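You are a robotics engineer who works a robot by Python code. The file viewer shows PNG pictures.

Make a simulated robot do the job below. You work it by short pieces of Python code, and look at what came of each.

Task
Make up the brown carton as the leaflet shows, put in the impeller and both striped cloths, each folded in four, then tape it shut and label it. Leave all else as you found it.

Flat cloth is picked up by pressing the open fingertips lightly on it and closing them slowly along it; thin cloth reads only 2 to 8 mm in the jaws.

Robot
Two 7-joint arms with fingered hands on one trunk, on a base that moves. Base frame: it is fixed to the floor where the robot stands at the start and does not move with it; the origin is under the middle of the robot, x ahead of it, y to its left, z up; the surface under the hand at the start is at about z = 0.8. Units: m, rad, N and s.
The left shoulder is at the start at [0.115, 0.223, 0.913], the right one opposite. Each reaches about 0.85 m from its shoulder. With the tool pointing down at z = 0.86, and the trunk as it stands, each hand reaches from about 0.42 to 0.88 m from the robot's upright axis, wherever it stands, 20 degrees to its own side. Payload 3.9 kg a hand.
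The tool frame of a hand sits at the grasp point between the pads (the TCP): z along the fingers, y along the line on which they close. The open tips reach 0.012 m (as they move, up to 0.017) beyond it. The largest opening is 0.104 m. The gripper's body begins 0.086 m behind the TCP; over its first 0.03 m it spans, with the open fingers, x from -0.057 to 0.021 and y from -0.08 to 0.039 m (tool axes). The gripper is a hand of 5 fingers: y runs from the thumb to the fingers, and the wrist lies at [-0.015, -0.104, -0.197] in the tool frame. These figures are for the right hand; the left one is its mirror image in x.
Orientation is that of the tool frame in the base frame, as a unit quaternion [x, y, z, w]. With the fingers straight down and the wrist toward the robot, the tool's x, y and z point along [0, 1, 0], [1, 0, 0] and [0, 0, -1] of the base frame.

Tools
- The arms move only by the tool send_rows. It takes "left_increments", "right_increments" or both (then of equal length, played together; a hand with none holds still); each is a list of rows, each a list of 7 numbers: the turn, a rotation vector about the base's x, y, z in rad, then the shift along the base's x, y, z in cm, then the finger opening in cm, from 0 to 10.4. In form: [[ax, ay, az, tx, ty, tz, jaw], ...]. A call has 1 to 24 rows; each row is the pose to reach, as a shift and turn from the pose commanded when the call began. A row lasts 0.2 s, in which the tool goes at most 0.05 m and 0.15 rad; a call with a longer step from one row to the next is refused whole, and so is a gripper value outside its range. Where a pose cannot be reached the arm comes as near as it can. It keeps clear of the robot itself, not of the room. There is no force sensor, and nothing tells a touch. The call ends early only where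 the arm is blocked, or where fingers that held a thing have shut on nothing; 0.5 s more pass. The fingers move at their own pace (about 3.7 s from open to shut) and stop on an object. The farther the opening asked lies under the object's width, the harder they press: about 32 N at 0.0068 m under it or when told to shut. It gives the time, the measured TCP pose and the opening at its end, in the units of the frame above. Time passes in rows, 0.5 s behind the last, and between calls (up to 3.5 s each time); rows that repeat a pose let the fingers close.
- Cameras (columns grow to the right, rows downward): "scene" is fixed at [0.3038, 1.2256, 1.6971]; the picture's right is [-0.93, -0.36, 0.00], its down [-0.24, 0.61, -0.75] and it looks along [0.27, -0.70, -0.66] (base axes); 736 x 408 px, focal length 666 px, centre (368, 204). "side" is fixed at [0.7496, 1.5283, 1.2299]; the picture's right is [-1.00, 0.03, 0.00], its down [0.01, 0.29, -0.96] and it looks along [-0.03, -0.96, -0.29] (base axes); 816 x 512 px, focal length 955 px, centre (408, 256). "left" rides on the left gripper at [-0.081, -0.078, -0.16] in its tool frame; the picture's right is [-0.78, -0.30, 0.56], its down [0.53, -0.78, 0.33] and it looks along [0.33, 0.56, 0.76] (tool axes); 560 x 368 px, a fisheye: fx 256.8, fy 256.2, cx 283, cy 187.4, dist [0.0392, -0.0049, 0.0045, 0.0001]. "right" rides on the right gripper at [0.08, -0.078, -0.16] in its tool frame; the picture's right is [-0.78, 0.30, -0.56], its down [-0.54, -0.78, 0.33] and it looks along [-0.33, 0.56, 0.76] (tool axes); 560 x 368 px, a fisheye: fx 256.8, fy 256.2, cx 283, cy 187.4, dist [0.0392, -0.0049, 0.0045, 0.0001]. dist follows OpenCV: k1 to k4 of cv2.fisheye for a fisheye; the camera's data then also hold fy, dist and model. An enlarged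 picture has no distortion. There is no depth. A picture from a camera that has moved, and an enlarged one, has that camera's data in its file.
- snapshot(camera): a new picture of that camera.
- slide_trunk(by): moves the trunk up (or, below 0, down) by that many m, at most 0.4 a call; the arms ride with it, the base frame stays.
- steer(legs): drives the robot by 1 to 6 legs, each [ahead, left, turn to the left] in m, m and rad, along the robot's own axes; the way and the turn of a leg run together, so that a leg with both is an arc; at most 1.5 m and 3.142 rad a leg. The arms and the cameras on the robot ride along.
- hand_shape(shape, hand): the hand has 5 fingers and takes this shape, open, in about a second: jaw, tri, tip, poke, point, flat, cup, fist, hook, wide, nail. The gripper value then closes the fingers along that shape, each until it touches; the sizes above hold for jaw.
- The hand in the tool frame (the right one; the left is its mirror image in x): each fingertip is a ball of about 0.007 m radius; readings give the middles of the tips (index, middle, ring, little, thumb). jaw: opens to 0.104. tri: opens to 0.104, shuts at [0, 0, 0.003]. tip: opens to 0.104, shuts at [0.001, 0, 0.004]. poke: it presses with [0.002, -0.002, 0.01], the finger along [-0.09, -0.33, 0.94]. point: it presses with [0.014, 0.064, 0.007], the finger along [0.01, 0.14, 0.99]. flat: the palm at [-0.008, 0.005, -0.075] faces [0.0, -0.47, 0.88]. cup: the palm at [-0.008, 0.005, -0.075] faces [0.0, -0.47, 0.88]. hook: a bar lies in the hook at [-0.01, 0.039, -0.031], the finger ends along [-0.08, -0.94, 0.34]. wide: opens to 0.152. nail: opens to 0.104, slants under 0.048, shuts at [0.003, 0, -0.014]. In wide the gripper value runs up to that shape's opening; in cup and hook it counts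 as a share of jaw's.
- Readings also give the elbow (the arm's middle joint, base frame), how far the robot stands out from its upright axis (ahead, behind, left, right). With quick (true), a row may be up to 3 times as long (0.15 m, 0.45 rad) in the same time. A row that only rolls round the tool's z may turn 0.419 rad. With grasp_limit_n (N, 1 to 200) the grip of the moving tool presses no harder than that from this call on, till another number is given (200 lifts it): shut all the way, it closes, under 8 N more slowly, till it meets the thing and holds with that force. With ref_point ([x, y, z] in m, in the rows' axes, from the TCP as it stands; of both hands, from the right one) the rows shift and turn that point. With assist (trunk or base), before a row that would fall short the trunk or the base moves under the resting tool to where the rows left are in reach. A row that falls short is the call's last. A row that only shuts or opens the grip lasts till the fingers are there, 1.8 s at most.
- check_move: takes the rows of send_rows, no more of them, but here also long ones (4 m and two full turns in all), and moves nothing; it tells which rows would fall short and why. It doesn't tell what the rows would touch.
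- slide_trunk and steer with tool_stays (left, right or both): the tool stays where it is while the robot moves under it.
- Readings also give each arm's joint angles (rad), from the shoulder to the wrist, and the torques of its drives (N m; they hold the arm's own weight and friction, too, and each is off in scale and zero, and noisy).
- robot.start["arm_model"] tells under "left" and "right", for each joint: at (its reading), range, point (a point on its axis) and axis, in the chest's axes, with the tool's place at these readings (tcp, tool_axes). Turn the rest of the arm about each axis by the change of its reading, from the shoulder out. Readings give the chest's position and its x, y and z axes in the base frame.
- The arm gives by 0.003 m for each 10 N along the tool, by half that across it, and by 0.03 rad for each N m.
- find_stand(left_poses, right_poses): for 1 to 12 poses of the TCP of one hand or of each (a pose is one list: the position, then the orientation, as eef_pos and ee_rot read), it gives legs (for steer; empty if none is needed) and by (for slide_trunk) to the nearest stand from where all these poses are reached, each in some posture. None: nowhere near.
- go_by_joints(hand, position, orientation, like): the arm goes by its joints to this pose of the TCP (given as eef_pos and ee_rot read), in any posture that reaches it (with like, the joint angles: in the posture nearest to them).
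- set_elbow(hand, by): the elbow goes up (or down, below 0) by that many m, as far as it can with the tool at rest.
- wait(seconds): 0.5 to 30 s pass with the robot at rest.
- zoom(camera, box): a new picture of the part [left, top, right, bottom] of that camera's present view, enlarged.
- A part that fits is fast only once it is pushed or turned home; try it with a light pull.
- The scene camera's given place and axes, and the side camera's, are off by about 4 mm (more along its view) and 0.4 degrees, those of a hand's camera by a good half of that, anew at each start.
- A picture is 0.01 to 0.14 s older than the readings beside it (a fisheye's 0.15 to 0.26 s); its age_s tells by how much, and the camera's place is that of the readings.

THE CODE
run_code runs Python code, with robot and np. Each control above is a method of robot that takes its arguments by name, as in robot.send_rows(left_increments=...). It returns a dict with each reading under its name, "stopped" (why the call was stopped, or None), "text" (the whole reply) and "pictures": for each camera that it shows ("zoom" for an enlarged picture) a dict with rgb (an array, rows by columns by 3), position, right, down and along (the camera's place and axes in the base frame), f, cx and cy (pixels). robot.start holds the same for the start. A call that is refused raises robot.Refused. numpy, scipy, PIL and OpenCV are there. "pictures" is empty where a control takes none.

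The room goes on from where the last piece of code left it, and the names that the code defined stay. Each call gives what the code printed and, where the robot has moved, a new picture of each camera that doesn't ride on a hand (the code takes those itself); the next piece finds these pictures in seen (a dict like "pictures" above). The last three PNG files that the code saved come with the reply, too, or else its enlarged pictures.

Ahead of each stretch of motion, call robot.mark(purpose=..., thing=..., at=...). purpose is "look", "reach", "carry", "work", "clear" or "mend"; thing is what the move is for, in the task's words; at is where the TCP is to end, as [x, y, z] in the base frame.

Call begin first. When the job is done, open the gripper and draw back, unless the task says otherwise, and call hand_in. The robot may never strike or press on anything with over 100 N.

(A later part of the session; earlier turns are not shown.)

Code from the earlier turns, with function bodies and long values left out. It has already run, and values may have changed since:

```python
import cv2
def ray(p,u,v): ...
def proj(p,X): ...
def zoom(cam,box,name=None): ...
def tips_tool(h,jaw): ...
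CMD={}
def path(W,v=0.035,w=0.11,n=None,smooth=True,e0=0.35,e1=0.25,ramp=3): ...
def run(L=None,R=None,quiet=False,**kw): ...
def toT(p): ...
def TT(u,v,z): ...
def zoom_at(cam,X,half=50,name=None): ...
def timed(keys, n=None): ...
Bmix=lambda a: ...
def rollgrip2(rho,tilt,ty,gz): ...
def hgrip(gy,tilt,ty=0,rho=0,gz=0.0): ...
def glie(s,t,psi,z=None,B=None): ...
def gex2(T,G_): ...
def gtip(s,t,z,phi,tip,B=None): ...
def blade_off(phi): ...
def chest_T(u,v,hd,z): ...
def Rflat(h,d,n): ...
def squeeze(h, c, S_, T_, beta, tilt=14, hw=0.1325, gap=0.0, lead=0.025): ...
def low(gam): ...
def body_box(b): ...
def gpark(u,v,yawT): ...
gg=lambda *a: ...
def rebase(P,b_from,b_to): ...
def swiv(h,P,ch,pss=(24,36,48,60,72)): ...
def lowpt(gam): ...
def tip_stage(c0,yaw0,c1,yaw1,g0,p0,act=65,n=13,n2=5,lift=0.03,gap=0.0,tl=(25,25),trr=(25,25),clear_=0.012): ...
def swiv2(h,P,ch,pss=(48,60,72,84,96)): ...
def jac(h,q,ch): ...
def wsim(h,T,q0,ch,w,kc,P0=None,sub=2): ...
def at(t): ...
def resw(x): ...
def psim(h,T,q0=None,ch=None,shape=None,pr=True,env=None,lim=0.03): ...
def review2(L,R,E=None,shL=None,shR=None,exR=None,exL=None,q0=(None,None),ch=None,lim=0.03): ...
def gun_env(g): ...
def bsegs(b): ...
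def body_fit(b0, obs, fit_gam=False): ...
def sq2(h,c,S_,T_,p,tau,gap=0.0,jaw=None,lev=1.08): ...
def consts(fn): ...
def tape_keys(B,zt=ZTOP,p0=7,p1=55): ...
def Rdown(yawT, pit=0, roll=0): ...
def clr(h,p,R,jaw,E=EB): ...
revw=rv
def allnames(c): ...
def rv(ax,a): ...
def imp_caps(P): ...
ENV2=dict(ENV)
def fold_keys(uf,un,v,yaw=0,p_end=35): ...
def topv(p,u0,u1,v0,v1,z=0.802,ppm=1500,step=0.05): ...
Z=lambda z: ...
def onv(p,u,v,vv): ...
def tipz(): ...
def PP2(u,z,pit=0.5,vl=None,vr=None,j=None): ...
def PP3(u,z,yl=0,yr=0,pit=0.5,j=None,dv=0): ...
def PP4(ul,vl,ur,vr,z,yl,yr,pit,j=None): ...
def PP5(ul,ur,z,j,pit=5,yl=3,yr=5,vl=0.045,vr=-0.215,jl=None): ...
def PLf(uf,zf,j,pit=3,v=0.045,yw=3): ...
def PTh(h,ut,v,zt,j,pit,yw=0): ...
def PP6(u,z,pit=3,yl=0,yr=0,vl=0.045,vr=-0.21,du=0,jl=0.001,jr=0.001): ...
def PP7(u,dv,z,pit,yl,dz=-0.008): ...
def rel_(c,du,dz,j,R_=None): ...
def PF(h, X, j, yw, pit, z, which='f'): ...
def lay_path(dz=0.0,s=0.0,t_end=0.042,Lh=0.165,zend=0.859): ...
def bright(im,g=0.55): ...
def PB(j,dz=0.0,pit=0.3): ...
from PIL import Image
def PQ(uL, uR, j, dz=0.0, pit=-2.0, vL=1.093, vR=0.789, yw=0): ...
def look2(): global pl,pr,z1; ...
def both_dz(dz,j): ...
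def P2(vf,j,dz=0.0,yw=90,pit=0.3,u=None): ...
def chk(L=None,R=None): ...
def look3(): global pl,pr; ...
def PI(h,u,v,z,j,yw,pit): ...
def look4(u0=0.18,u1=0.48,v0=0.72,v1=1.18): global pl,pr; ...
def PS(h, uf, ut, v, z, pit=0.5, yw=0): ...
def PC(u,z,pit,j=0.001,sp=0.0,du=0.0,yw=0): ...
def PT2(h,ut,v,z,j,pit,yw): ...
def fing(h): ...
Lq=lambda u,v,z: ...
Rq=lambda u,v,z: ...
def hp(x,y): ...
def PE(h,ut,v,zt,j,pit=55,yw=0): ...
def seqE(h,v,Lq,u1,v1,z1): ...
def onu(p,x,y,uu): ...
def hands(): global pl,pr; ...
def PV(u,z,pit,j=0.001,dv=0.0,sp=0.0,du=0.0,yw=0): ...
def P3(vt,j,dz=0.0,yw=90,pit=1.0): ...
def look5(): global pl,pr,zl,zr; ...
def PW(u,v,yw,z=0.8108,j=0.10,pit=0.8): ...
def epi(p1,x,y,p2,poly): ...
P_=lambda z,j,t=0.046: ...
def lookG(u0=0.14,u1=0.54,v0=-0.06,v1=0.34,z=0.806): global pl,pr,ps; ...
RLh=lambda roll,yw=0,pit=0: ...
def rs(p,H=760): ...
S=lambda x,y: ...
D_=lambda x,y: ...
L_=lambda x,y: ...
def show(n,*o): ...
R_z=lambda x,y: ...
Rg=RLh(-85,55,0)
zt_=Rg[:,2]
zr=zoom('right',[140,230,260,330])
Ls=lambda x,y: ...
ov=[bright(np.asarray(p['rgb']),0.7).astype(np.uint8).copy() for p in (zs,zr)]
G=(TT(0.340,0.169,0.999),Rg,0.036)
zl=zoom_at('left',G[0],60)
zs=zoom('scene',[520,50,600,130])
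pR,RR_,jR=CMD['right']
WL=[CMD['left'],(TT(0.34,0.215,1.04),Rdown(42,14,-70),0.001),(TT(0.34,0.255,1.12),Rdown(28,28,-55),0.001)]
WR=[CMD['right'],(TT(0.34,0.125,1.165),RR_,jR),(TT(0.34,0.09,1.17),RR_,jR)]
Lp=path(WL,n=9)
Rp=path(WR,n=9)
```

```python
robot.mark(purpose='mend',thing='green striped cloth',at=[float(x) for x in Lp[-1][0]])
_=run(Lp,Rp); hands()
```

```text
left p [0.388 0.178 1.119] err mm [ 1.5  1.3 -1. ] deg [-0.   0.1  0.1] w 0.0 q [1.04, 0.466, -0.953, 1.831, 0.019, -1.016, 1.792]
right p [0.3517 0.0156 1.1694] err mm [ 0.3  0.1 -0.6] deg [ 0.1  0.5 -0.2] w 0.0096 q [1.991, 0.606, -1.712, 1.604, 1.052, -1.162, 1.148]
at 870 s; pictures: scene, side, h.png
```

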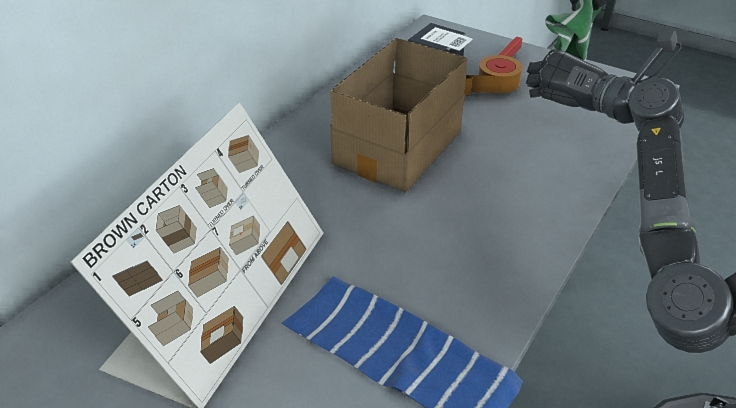

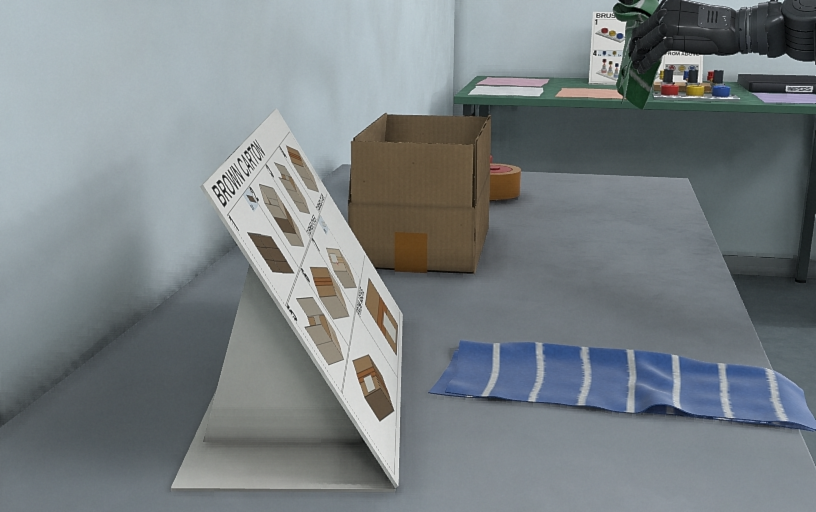

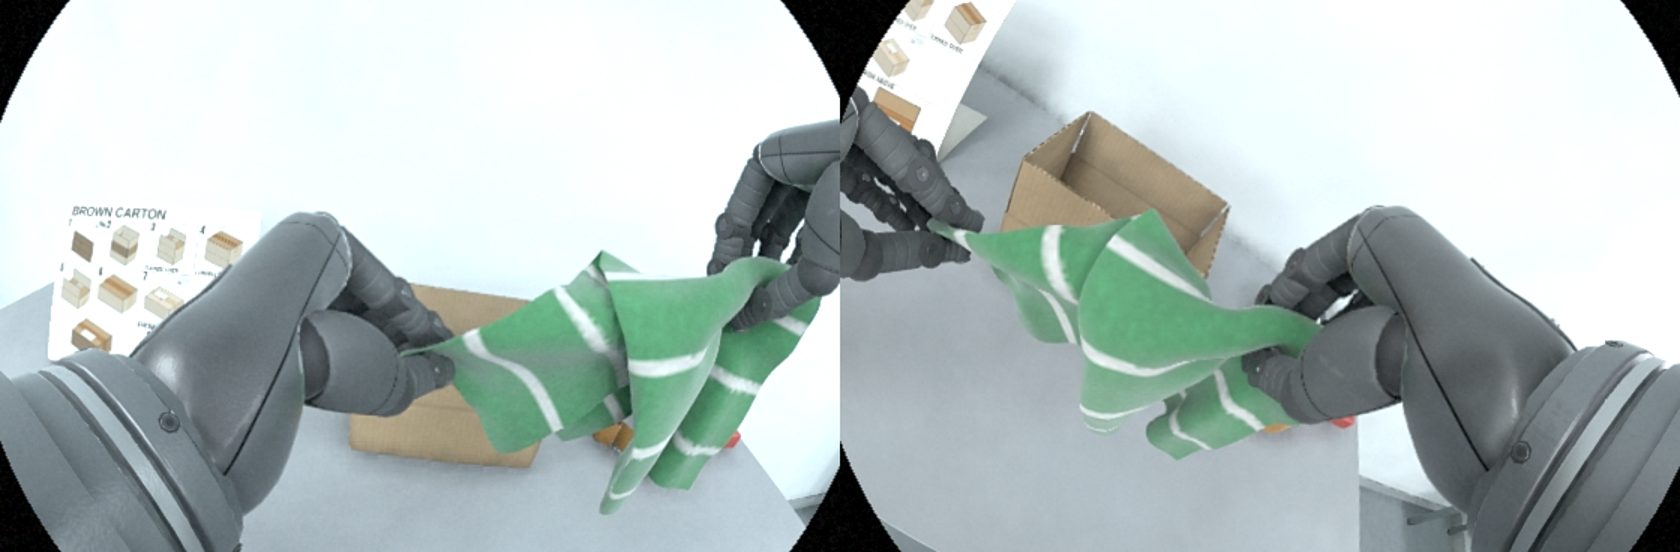

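```python
zl=zoom('left',[240,150,440,330]); zr=zoom('right',[30,110,200,260]); Image.fromarray(np.hstack([rs(zl),rs(zr)])).save('z1.png')
```

```text
at 870 s; pictures: z1.png
```

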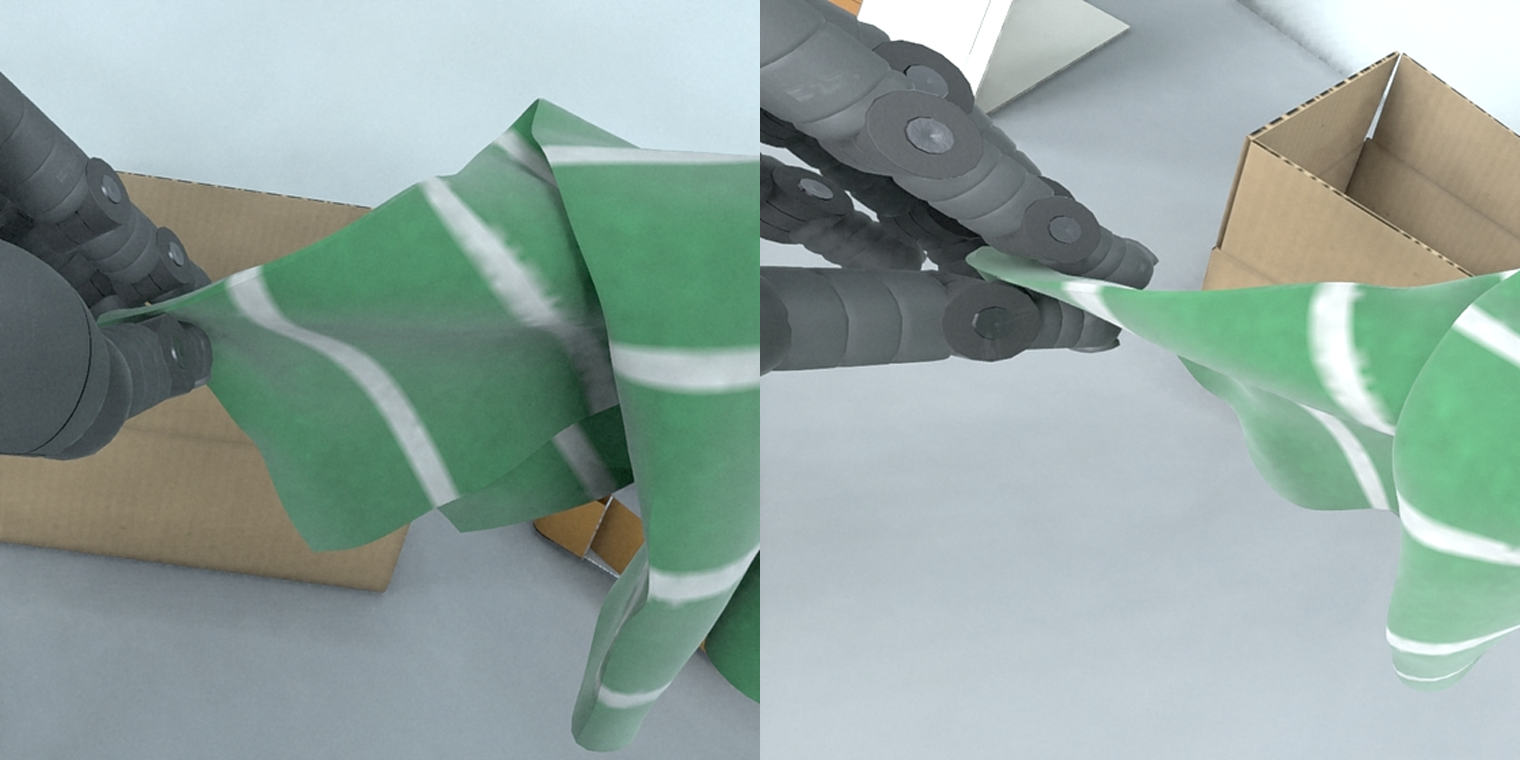

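```python
pL_,RL_,_j=CMD['left']; pR,RR_,jR=CMD['right']
KL=[(0,CMD['left']),(3,(TT(0.34,0.258,1.135),Rdown(27,29,-54),0.001)),(10,(TT(0.345,0.255,1.25),Rdown(24,42,-46),0.001)),(17,(TT(0.35,0.235,1.36),Rdown(22,55,-40),0.001)),(20,(TT(0.35,0.235,1.36),Rdown(22,55,-40),0.001))]
KR=[(0,CMD['right']),(2,(pR,RR_,0.025)),(5,(TT(0.34,0.07,1.18),RR_,0.05)),(9,(TT(0.325,0.02,1.15),Rdown(-8,16,22),0.055)),(15,(TT(0.30,0.04,1.03),Rdown(-28,8,58),0.05)),(20,(TT(0.29,0.09,0.97),Rdown(-40,0,82),0.045))]
Lp=timed(KL); Rp=timed(KR)
_=revw(Lp,Rp,ENV2); chk(Lp,Rp)
```

```text
left n 20 ikerr 0.0000 margin 0.68 (J4 row 3) elbow z min 1.046 q [ 1.54  0.31 -0.96  1.65  0.11 -1.14  1.36] {}
right n 20 ikerr 0.0000 margin 0.12 (J7 row 19) elbow z min 0.990 q [ 0.58  0.78 -0.94  1.88 -0.48 -0.66  2.88] {}
 arms 0.089 row 1 chest 0.243 steps [0.021, 0.046] [0.024, 0.126]
  near: 
every row is in reach
left fingertips at the last pose, as now bent (base frame): [[0.395, 0.149, 1.362], [0.4, 0.163, 1.354], [0.403, 0.179, 1.349], [0.402, 0.199, 1.35], [0.391, 0.154, 1.35]]
right fingertips at the last pose, as now bent (base frame): [[0.313, 0.02, 0.975], [0.312, 0.018, 0.958], [0.306, 0.018, 0.942], [0.295, 0.008, 0.929], [0.3, 0.031, 0.97]]
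at 870 s; pictures: scene, side
```

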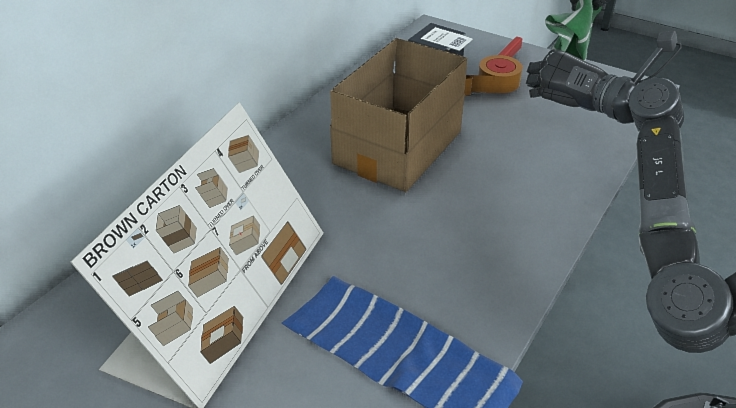

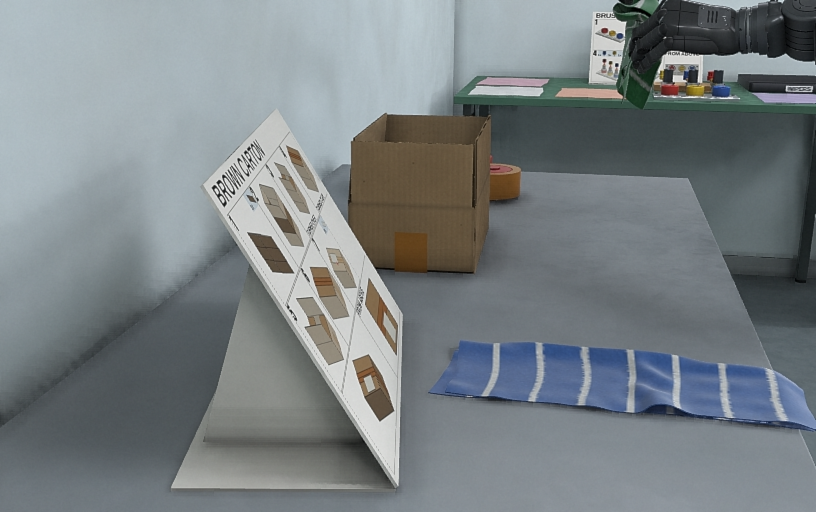

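```python
KR[-1]=(20,(TT(0.29,0.08,0.98),Rdown(-30,0,78),0.045)); KR[-2]=(15,(TT(0.30,0.04,1.04),Rdown(-22,8,55),0.05))
Rp=timed(KR)
robot.mark(purpose='reach',thing='green striped cloth (second corner)',at=[float(x) for x in Rp[-1][0]])
_=run(Lp,Rp); hands()
```

```text
left p [0.3925 0.1562 1.3596] err mm [ 0.5  1.2 -0.4] deg [-0.   0.3 -0.1] w 0.0 q [1.574, 0.337, -1.005, 1.656, 0.131, -1.143, 1.407]
right p [0.3011 0.0167 0.9795] err mm [ 0.7  0.3 -0.5] deg [-0.1  0.1  0.1] w 0.0452 q [0.632, 0.878, -0.913, 1.855, -0.157, -0.424, 2.623]
at 877 s; pictures: scene, side, h.png
```

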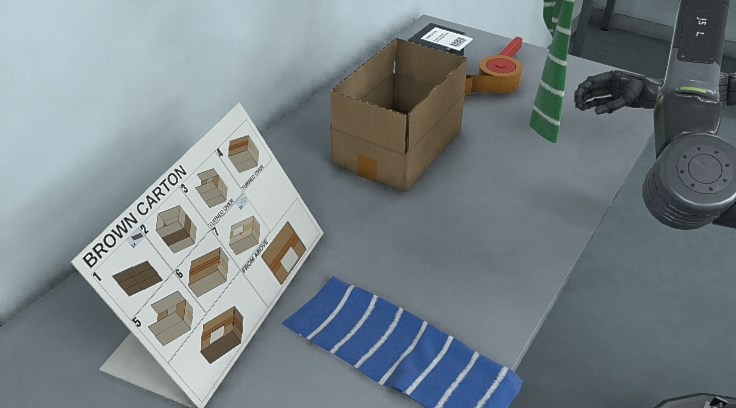

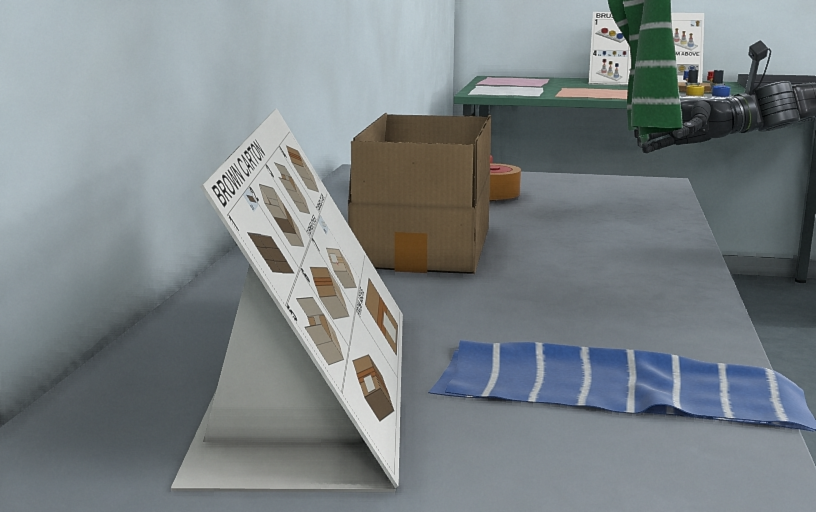

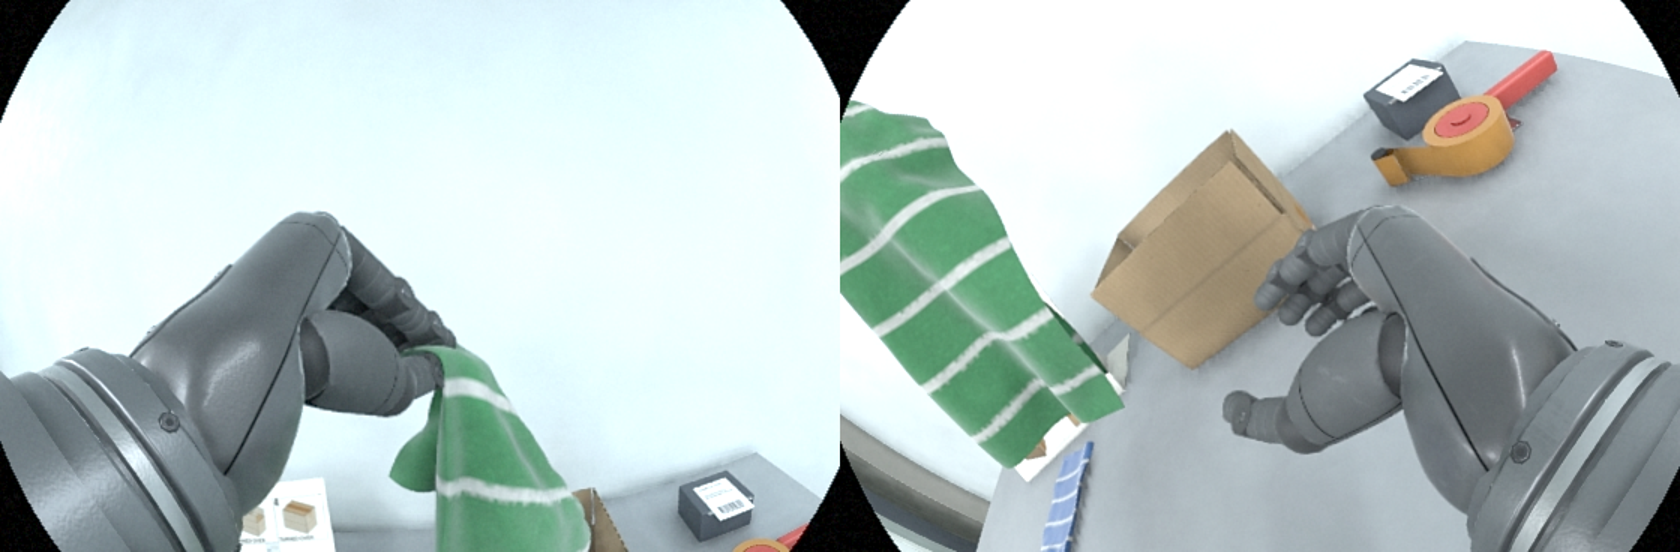

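```python
zr=zoom('right',[40,170,220,330]); zs=zoom('scene',[500,40,600,150]); zd=zoom('side',[600,30,710,150])
a=[rs(zr),rs(zs)[:,350:1020],rs(zd)[:,280:930]]; print([x.shape for x in a])
Image.fromarray(a[0]).save('z1.png'); Image.fromarray(np.hstack(a[1:])).save('z2.png')
zl=zoom('left',[220,190,420,368]); Image.fromarray(rs(zl)).save('z3.png')
```

```text
[(760, 760, 3), (760, 670, 3), (760, 650, 3)]
at 878 s; pictures: z1.png, z2.png, z3.png
```

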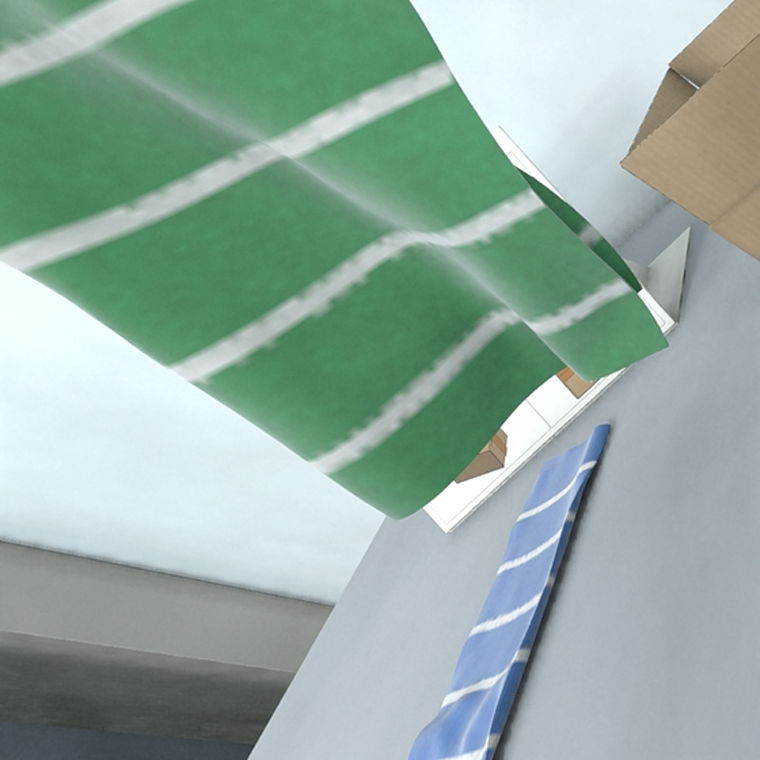

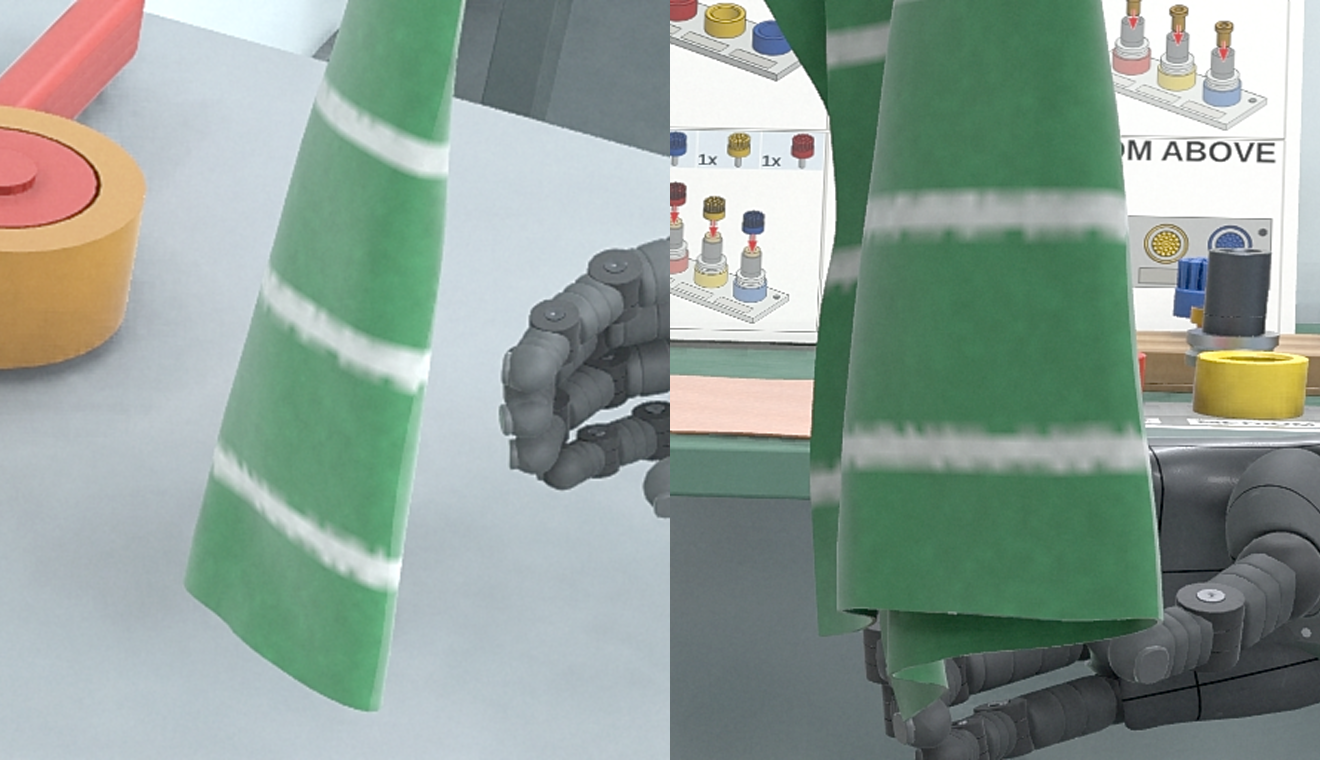

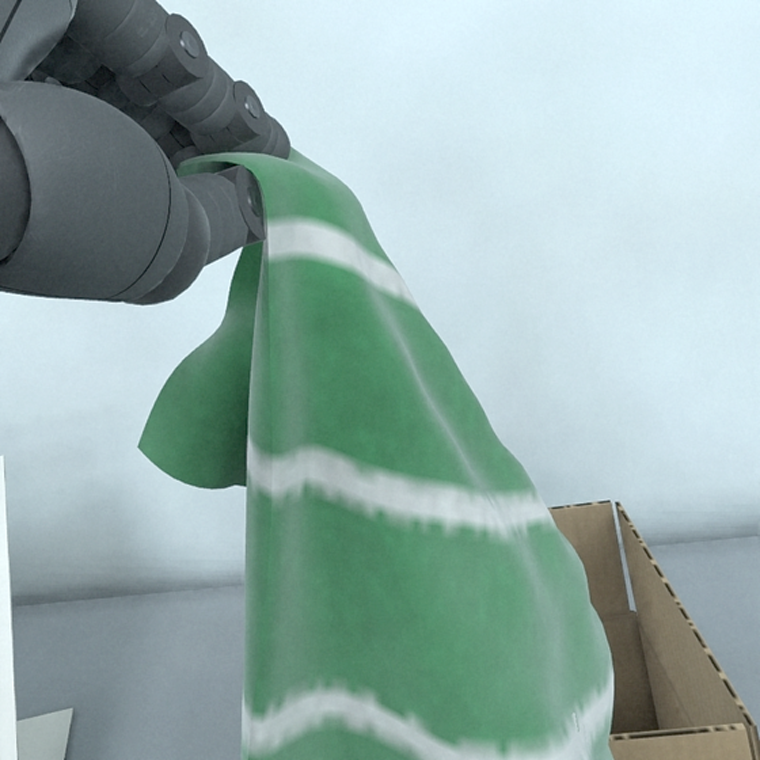

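```python
S=lambda x,y:(zs,(x+350)*408/760,y*408/760)
D_=lambda x,y:(zd,(x-670+280)*512/760,y*512/760)
R_z=lambda x,y:(zr,x*560/760,y*560/760)
_=show('C',D_(905,716),R_z(668,346))
_=show('C2',D_(945,697),R_z(590,380))
_=show('nearfold',D_(1160,622),R_z(400,520),S(378,711))
_=show('farfold',D_(838,608),S(186,586))
_=show('Dstripe',D_(812,490),R_z(592,230))
_=show('Cstripe',D_(890,625),R_z(632,283))
o,d=ray(*D_(820,636)); print([np.round(toT(o+t*d),3).tolist() for t in (1.35,1.38,1.41,1.44)])
zd2=zoom('side',[615,105,675,155]); zr2=zoom('right',[150,195,205,285]); Image.fromarray(np.hstack([rs(zd2)[:,100:1100],rs(zr2)])).save('z1.png')
```

```text
C [0.3286 0.2135 0.9792] [np.float64(1.2), np.float64(0.8)]
C2 [0.3229 0.2483 0.9909] [np.float64(2.9), np.float64(1.6)]
nearfold [0.281  0.304  1.0182] [np.float64(4.0), np.float64(2.9), np.float64(1.9)]
farfold [0.3474 0.2677 1.0123] [np.float64(2.4), np.float64(1.7)]
Dstripe [0.3534 0.2038 1.0308] [np.float64(2.6), np.float64(1.4)]
Cstripe [0.3361 0.2039 1.0036] [np.float64(15.2), np.float64(9.2)]
[[0.354, 0.318, 1.014], [0.352, 0.289, 1.01], [0.351, 0.259, 1.005], [0.35, 0.23, 1.0]]
at 878 s; pictures: z1.png
```

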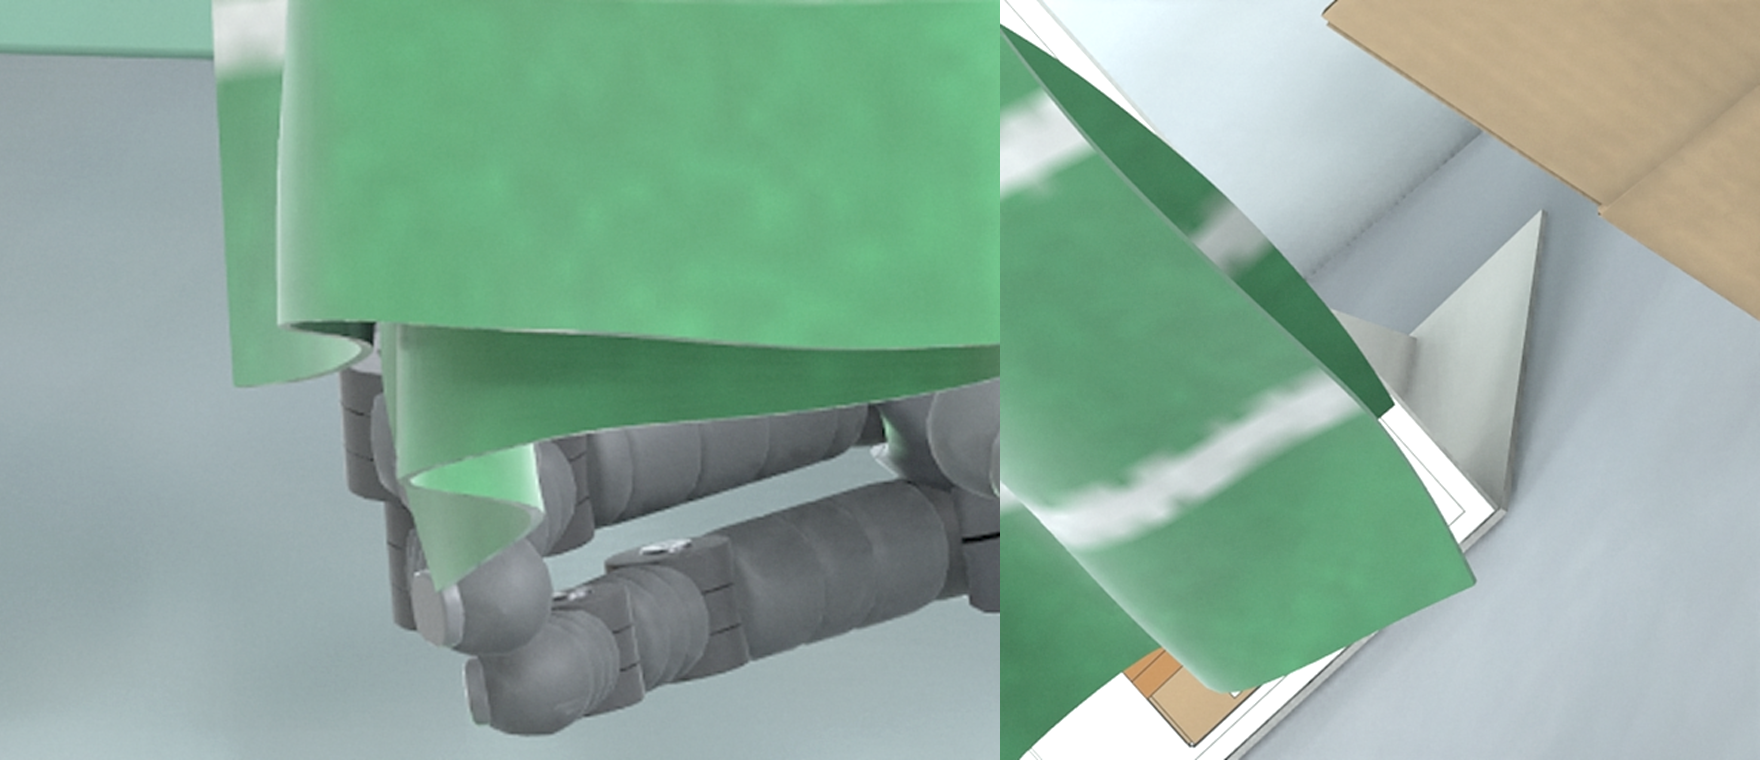

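```python
D2=lambda x,y:(zd2,(x+100)*512/760,y*512/760)
R2=lambda x,y:(zr2,(x-1000)*560/760,y*560/760)
XD=show('D',D2(236,387),R2(1393,405))
XC=show('C',D2(440,590),R2(1475,580))
XDs=show('Dstripe',D2(215,35),R2(1252,225))
XCf=show('Cfold',D2(543,515),R2(1215,690))
for yw in (0,10,20):
    Rg=Rdown(yw,0,85); print(yw,np.round(toT(Rg[:,2]),2),np.round(toT(Rg[:,1]),2))
    G=(TT(0.35,0.235,1.02),Rg,0.02); pre=(G[0]-0.06*Rg[:,2],Rg,0.02)
    Rp=path([CMD['right'],pre])+[(G[0]-0.03*Rg[:,2],Rg,0.02),G]
    _=revw(None,Rp,ENV2); chk(None,Rp)
```

```text
D [0.3495 0.2146 0.9978] [np.float64(0.8), np.float64(0.2)]
C [0.3289 0.2138 0.9785] [np.float64(1.5), np.float64(0.8)]
Dstripe [0.3532 0.2023 1.03  ] [np.float64(1.0), np.float64(0.3)]
Cfold [0.3224 0.249  0.9927] [np.float64(6.4), np.float64(4.6)]
0 [-0.    1.   -0.09] [1. 0. 0.]
right n 10 ikerr 0.0000 margin 0.41 (J7 row 7) elbow z min 1.019 q [ 1.22  0.52 -1.47  1.23  0.25  0.24  2.53] {}
 arms 0.270 row 9 chest 0.277 steps None [0.03, 0.103]
  table [('L', 0.346, 0), ('R', 0.137, 0)]
  near: 
every row is in reach
right fingertips at the last pose, as now bent (base frame): [[0.422, 0.153, 1.025], [0.423, 0.152, 1.008], [0.422, 0.146, 0.992], [0.421, 0.133, 0.979], [0.363, 0.165, 1.019]]
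10 [-0.17  0.98 -0.09] [0.98 0.17 0.  ]
right n 12 ikerr 0.0000 margin 0.30 (J7 row 9) elbow z min 1.019 q [ 1.32  0.45 -1.63  1.01  0.22  0.55  2.65] {}
 arms 0.270 row 11 chest 0.277 steps None [0.03, 0.098]
  table [('L', 0.346, 0), ('R', 0.136, 0)]
  near: 
every row is in reach
right fingertips at the last pose, as now bent (base frame): [[0.422, 0.158, 1.025], [0.423, 0.157, 1.008], [0.423, 0.151, 0.992], [0.424, 0.138, 0.979], [0.362, 0.159, 1.019]]
20 [-0.34  0.94 -0.09] [0.94 0.34 0.  ]
right n 13 ikerr 0.0000 margin 0.20 (J7 row 10) elbow z min 1.020 q [ 1.35  0.31 -1.7   0.68  0.16  0.9   2.75] {}
 arms 0.270 row 12 chest 0.277 steps None [0.03, 0.107]
  table [('L', 0.346, 0), ('R', 0.136, 0)]
  near: 
every row is in reach
right fingertips at the last pose, as now bent (base frame): [[0.421, 0.163, 1.025], [0.422, 0.162, 1.008], [0.423, 0.157, 0.992], [0.427, 0.144, 0.979], [0.362, 0.154, 1.019]]
at 878 s; pictures: scene, side
```

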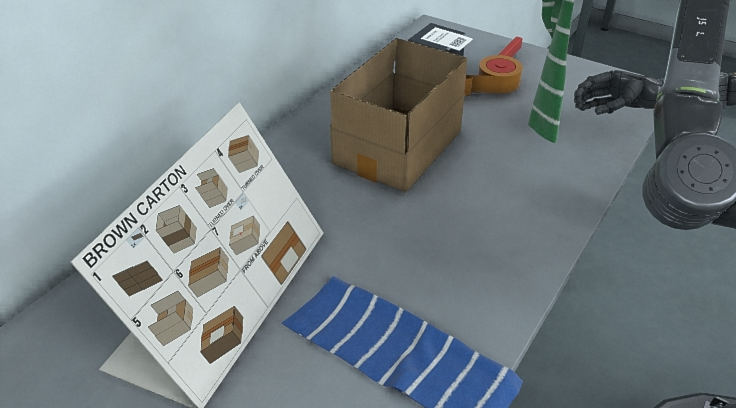

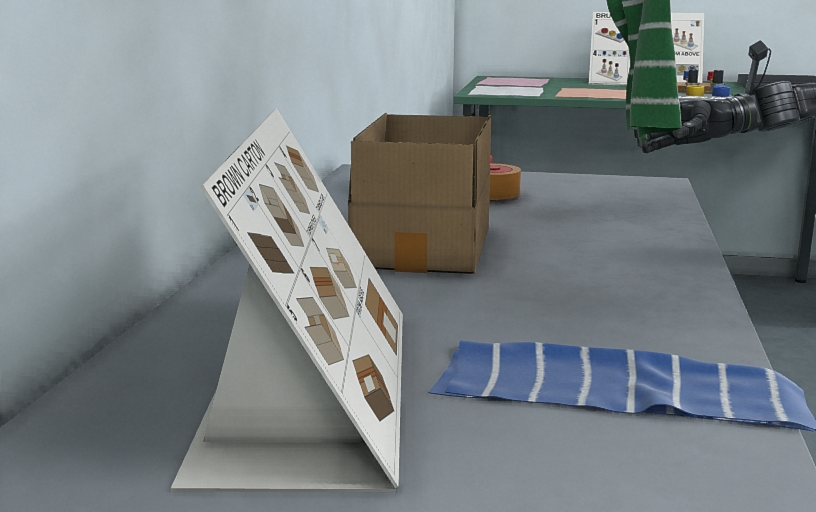

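```python
Rg=Rdown(8,0,85); zt_=Rg[:,2]
G=(TT(0.359,0.228,1.016),Rg,0.022); pre=(G[0]-0.052*zt_,Rg,0.022)
robot.mark(purpose='reach',thing='green striped cloth (second corner)',at=[float(x) for x in G[0]])
Rp=path([CMD['right'],(TT(0.345,0.13,1.005),Rdown(-8,0,82),0.03),pre])
_=run(None,Rp); hands()
zr2=zoom_at('right',TT(0.35,0.21,1.015),50); zd2=zoom('side',[605,85,685,155])
Image.fromarray(np.hstack([rs(zd2)[:,100:1100],rs(zr2)])).save('z1.png'); print(proj(zr2,XD)*760/560+[1000,0],proj(zr2,XC)*760/560+[1000,0])
```

```text
left p [0.3928 0.1569 1.3596] err mm [ 0.8  1.9 -0.4] deg [-0.1  0.3 -0.2] w 0.0 q [1.574, 0.339, -1.005, 1.66, 0.131, -1.145, 1.407]
right p [0.3963 0.0944 1.0207] err mm [ 0.9 -0.2  0.2] deg [ 0.2 -0.   0.1] w 0.0236 q [1.286, 0.524, -1.539, 0.953, 0.094, 0.635, 2.742]
[1483.1213  421.9395] [1534.2336  645.6386]
at 881 s; pictures: scene, side, h.png, z1.png
```

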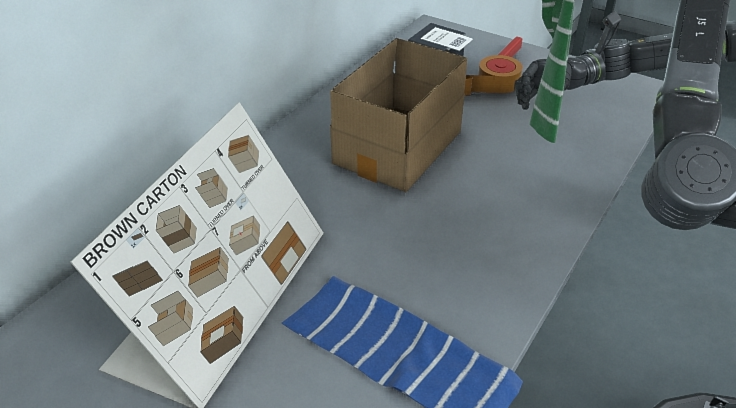

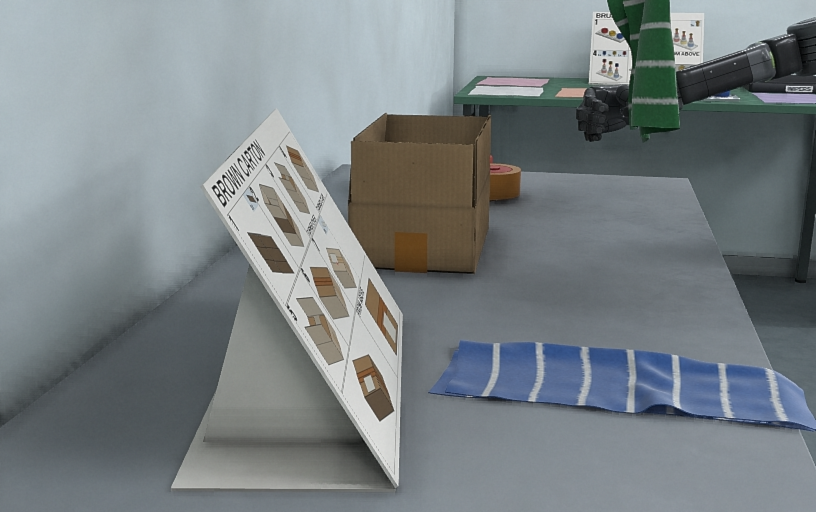

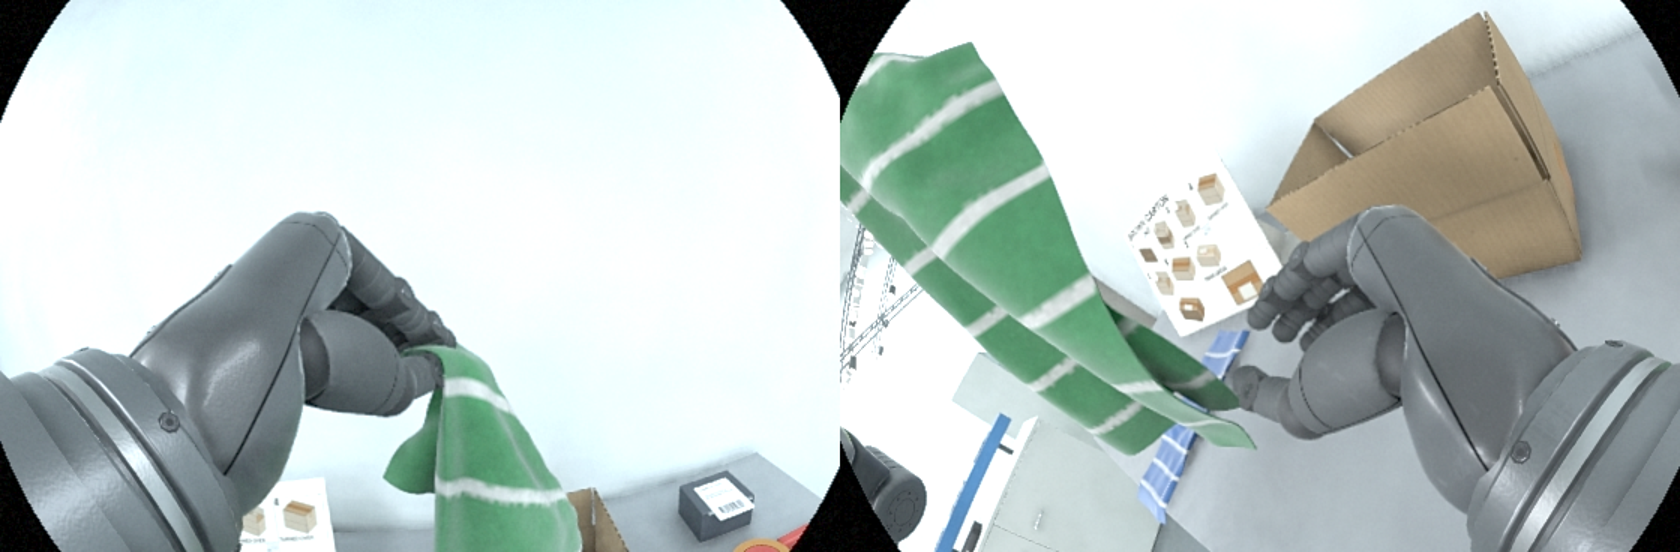

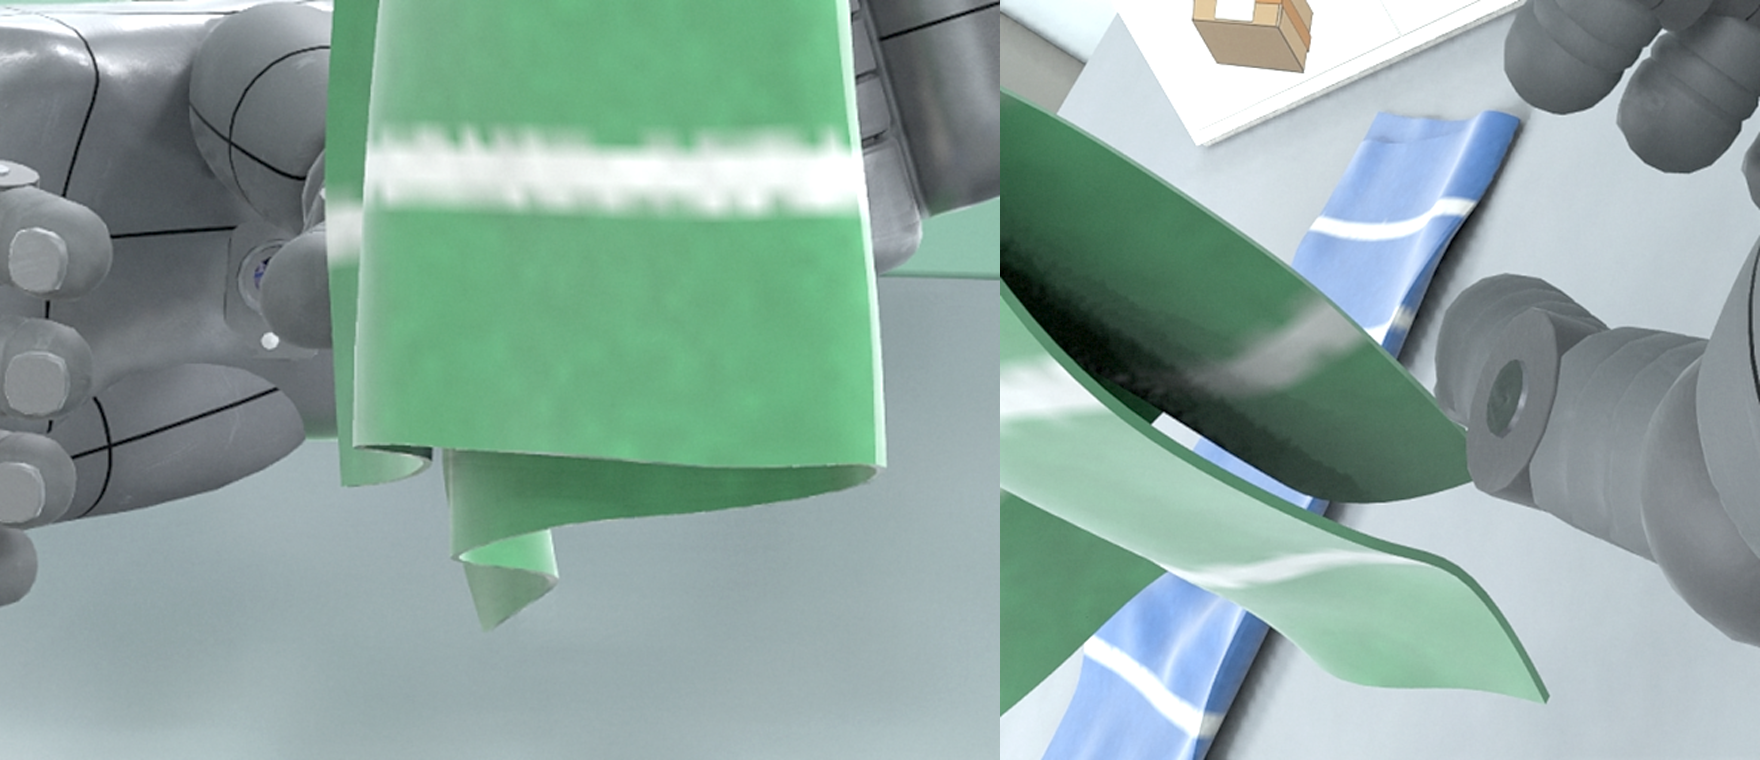

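```python
D2=lambda x,y:(zd2,(x+100)*512/760,y*512/760)
R2=lambda x,y:(zr2,(x-1000)*560/760,y*560/760)
XDs=show('Dstripe',D2(328,232),R2(1345,315))
XC=show('C',D2(487,631),R2(1547,700))
th=CMD['right'][0]+CMD['right'][1]@np.array(tips_tool('right',0.0236)[4]); print('thumb',toT(th),proj(zd2,th)*760/512-[100,0],proj(zr2,th)*760/560+[1000,0])
ix=CMD['right'][0]+CMD['right'][1]@np.array(tips_tool('right',0.0236)[0]); print('index',toT(ix),proj(zd2,ix)*760/512-[100,0],proj(zr2,ix)*760/560+[1000,0])
for x,y in ((1440,560),(1320,520),(1180,440)):
    o,d=ray(*R2(x,y)); print((x,y),[np.round(toT(o+t*d),3).tolist() for t in (0.19,0.20,0.21,0.22,0.23)])
```

```text
Dstripe [0.3486 0.1962 1.0304] [np.float64(2.5), np.float64(3.4)]
C [0.3242 0.2073 0.9784] [np.float64(3.3), np.float64(4.1)]
thumb [0.3464 0.1767 1.0203] [338.1603 287.079 ] [1501.1707  379.8802]
index [0.384  0.1835 1.0262] [ 64.4593 244.116 ] [1563.6919   47.0073]
(1440, 560) [[0.329, 0.18, 1.016], [0.33, 0.189, 1.011], [0.331, 0.197, 1.006], [0.332, 0.206, 1.001], [0.333, 0.214, 0.996]]
(1320, 520) [[0.327, 0.187, 1.027], [0.328, 0.196, 1.023], [0.329, 0.204, 1.018], [0.33, 0.213, 1.014], [0.331, 0.222, 1.009]]
(1180, 440) [[0.328, 0.193, 1.042], [0.329, 0.203, 1.038], [0.33, 0.212, 1.035], [0.331, 0.221, 1.031], [0.332, 0.23, 1.027]]
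at 881 s; pictures: none, as the robot has not moved
```

```python
Rp=[(TT(0.358,0.181,1.019),Rg,0.022),(TT(0.3555,0.192,1.018),Rg,0.022),(TT(0.354,0.204,1.017),Rg,0.022),(TT(0.352,0.215,1.016),Rg,0.022),(TT(0.350,0.223,1.016),Rg,0.02),(TT(0.346,0.225,1.016),Rg,0.012),(TT(0.344,0.225,1.016),Rg,0.001),(TT(0.344,0.225,1.016),Rg,0.001)]
_=run(None,Rp); hands()
zr2=zoom_at('right',TT(0.345,0.22,1.015),50); zd2=zoom('side',[605,85,685,155])
Image.fromarray(np.hstack([rs(zd2)[:,100:1100],rs(zr2)])).save('z1.png')
```

```text
left p [0.3931 0.1571 1.3594] err mm [ 1.1  2.1 -0.6] deg [-0.1  0.3 -0.2] w 0.0 q [1.574, 0.339, -1.005, 1.66, 0.131, -1.145, 1.407]
right p [0.3854 0.1462 1.0155] err mm [ 1.4 -0.4 -0.5] deg [ 0.2 -0.   0.1] w 0.0 q [1.251, 0.51, -1.515, 1.1, 0.105, 0.476, 2.693]
at 887 s; pictures: scene, side, h.png, z1.png
```

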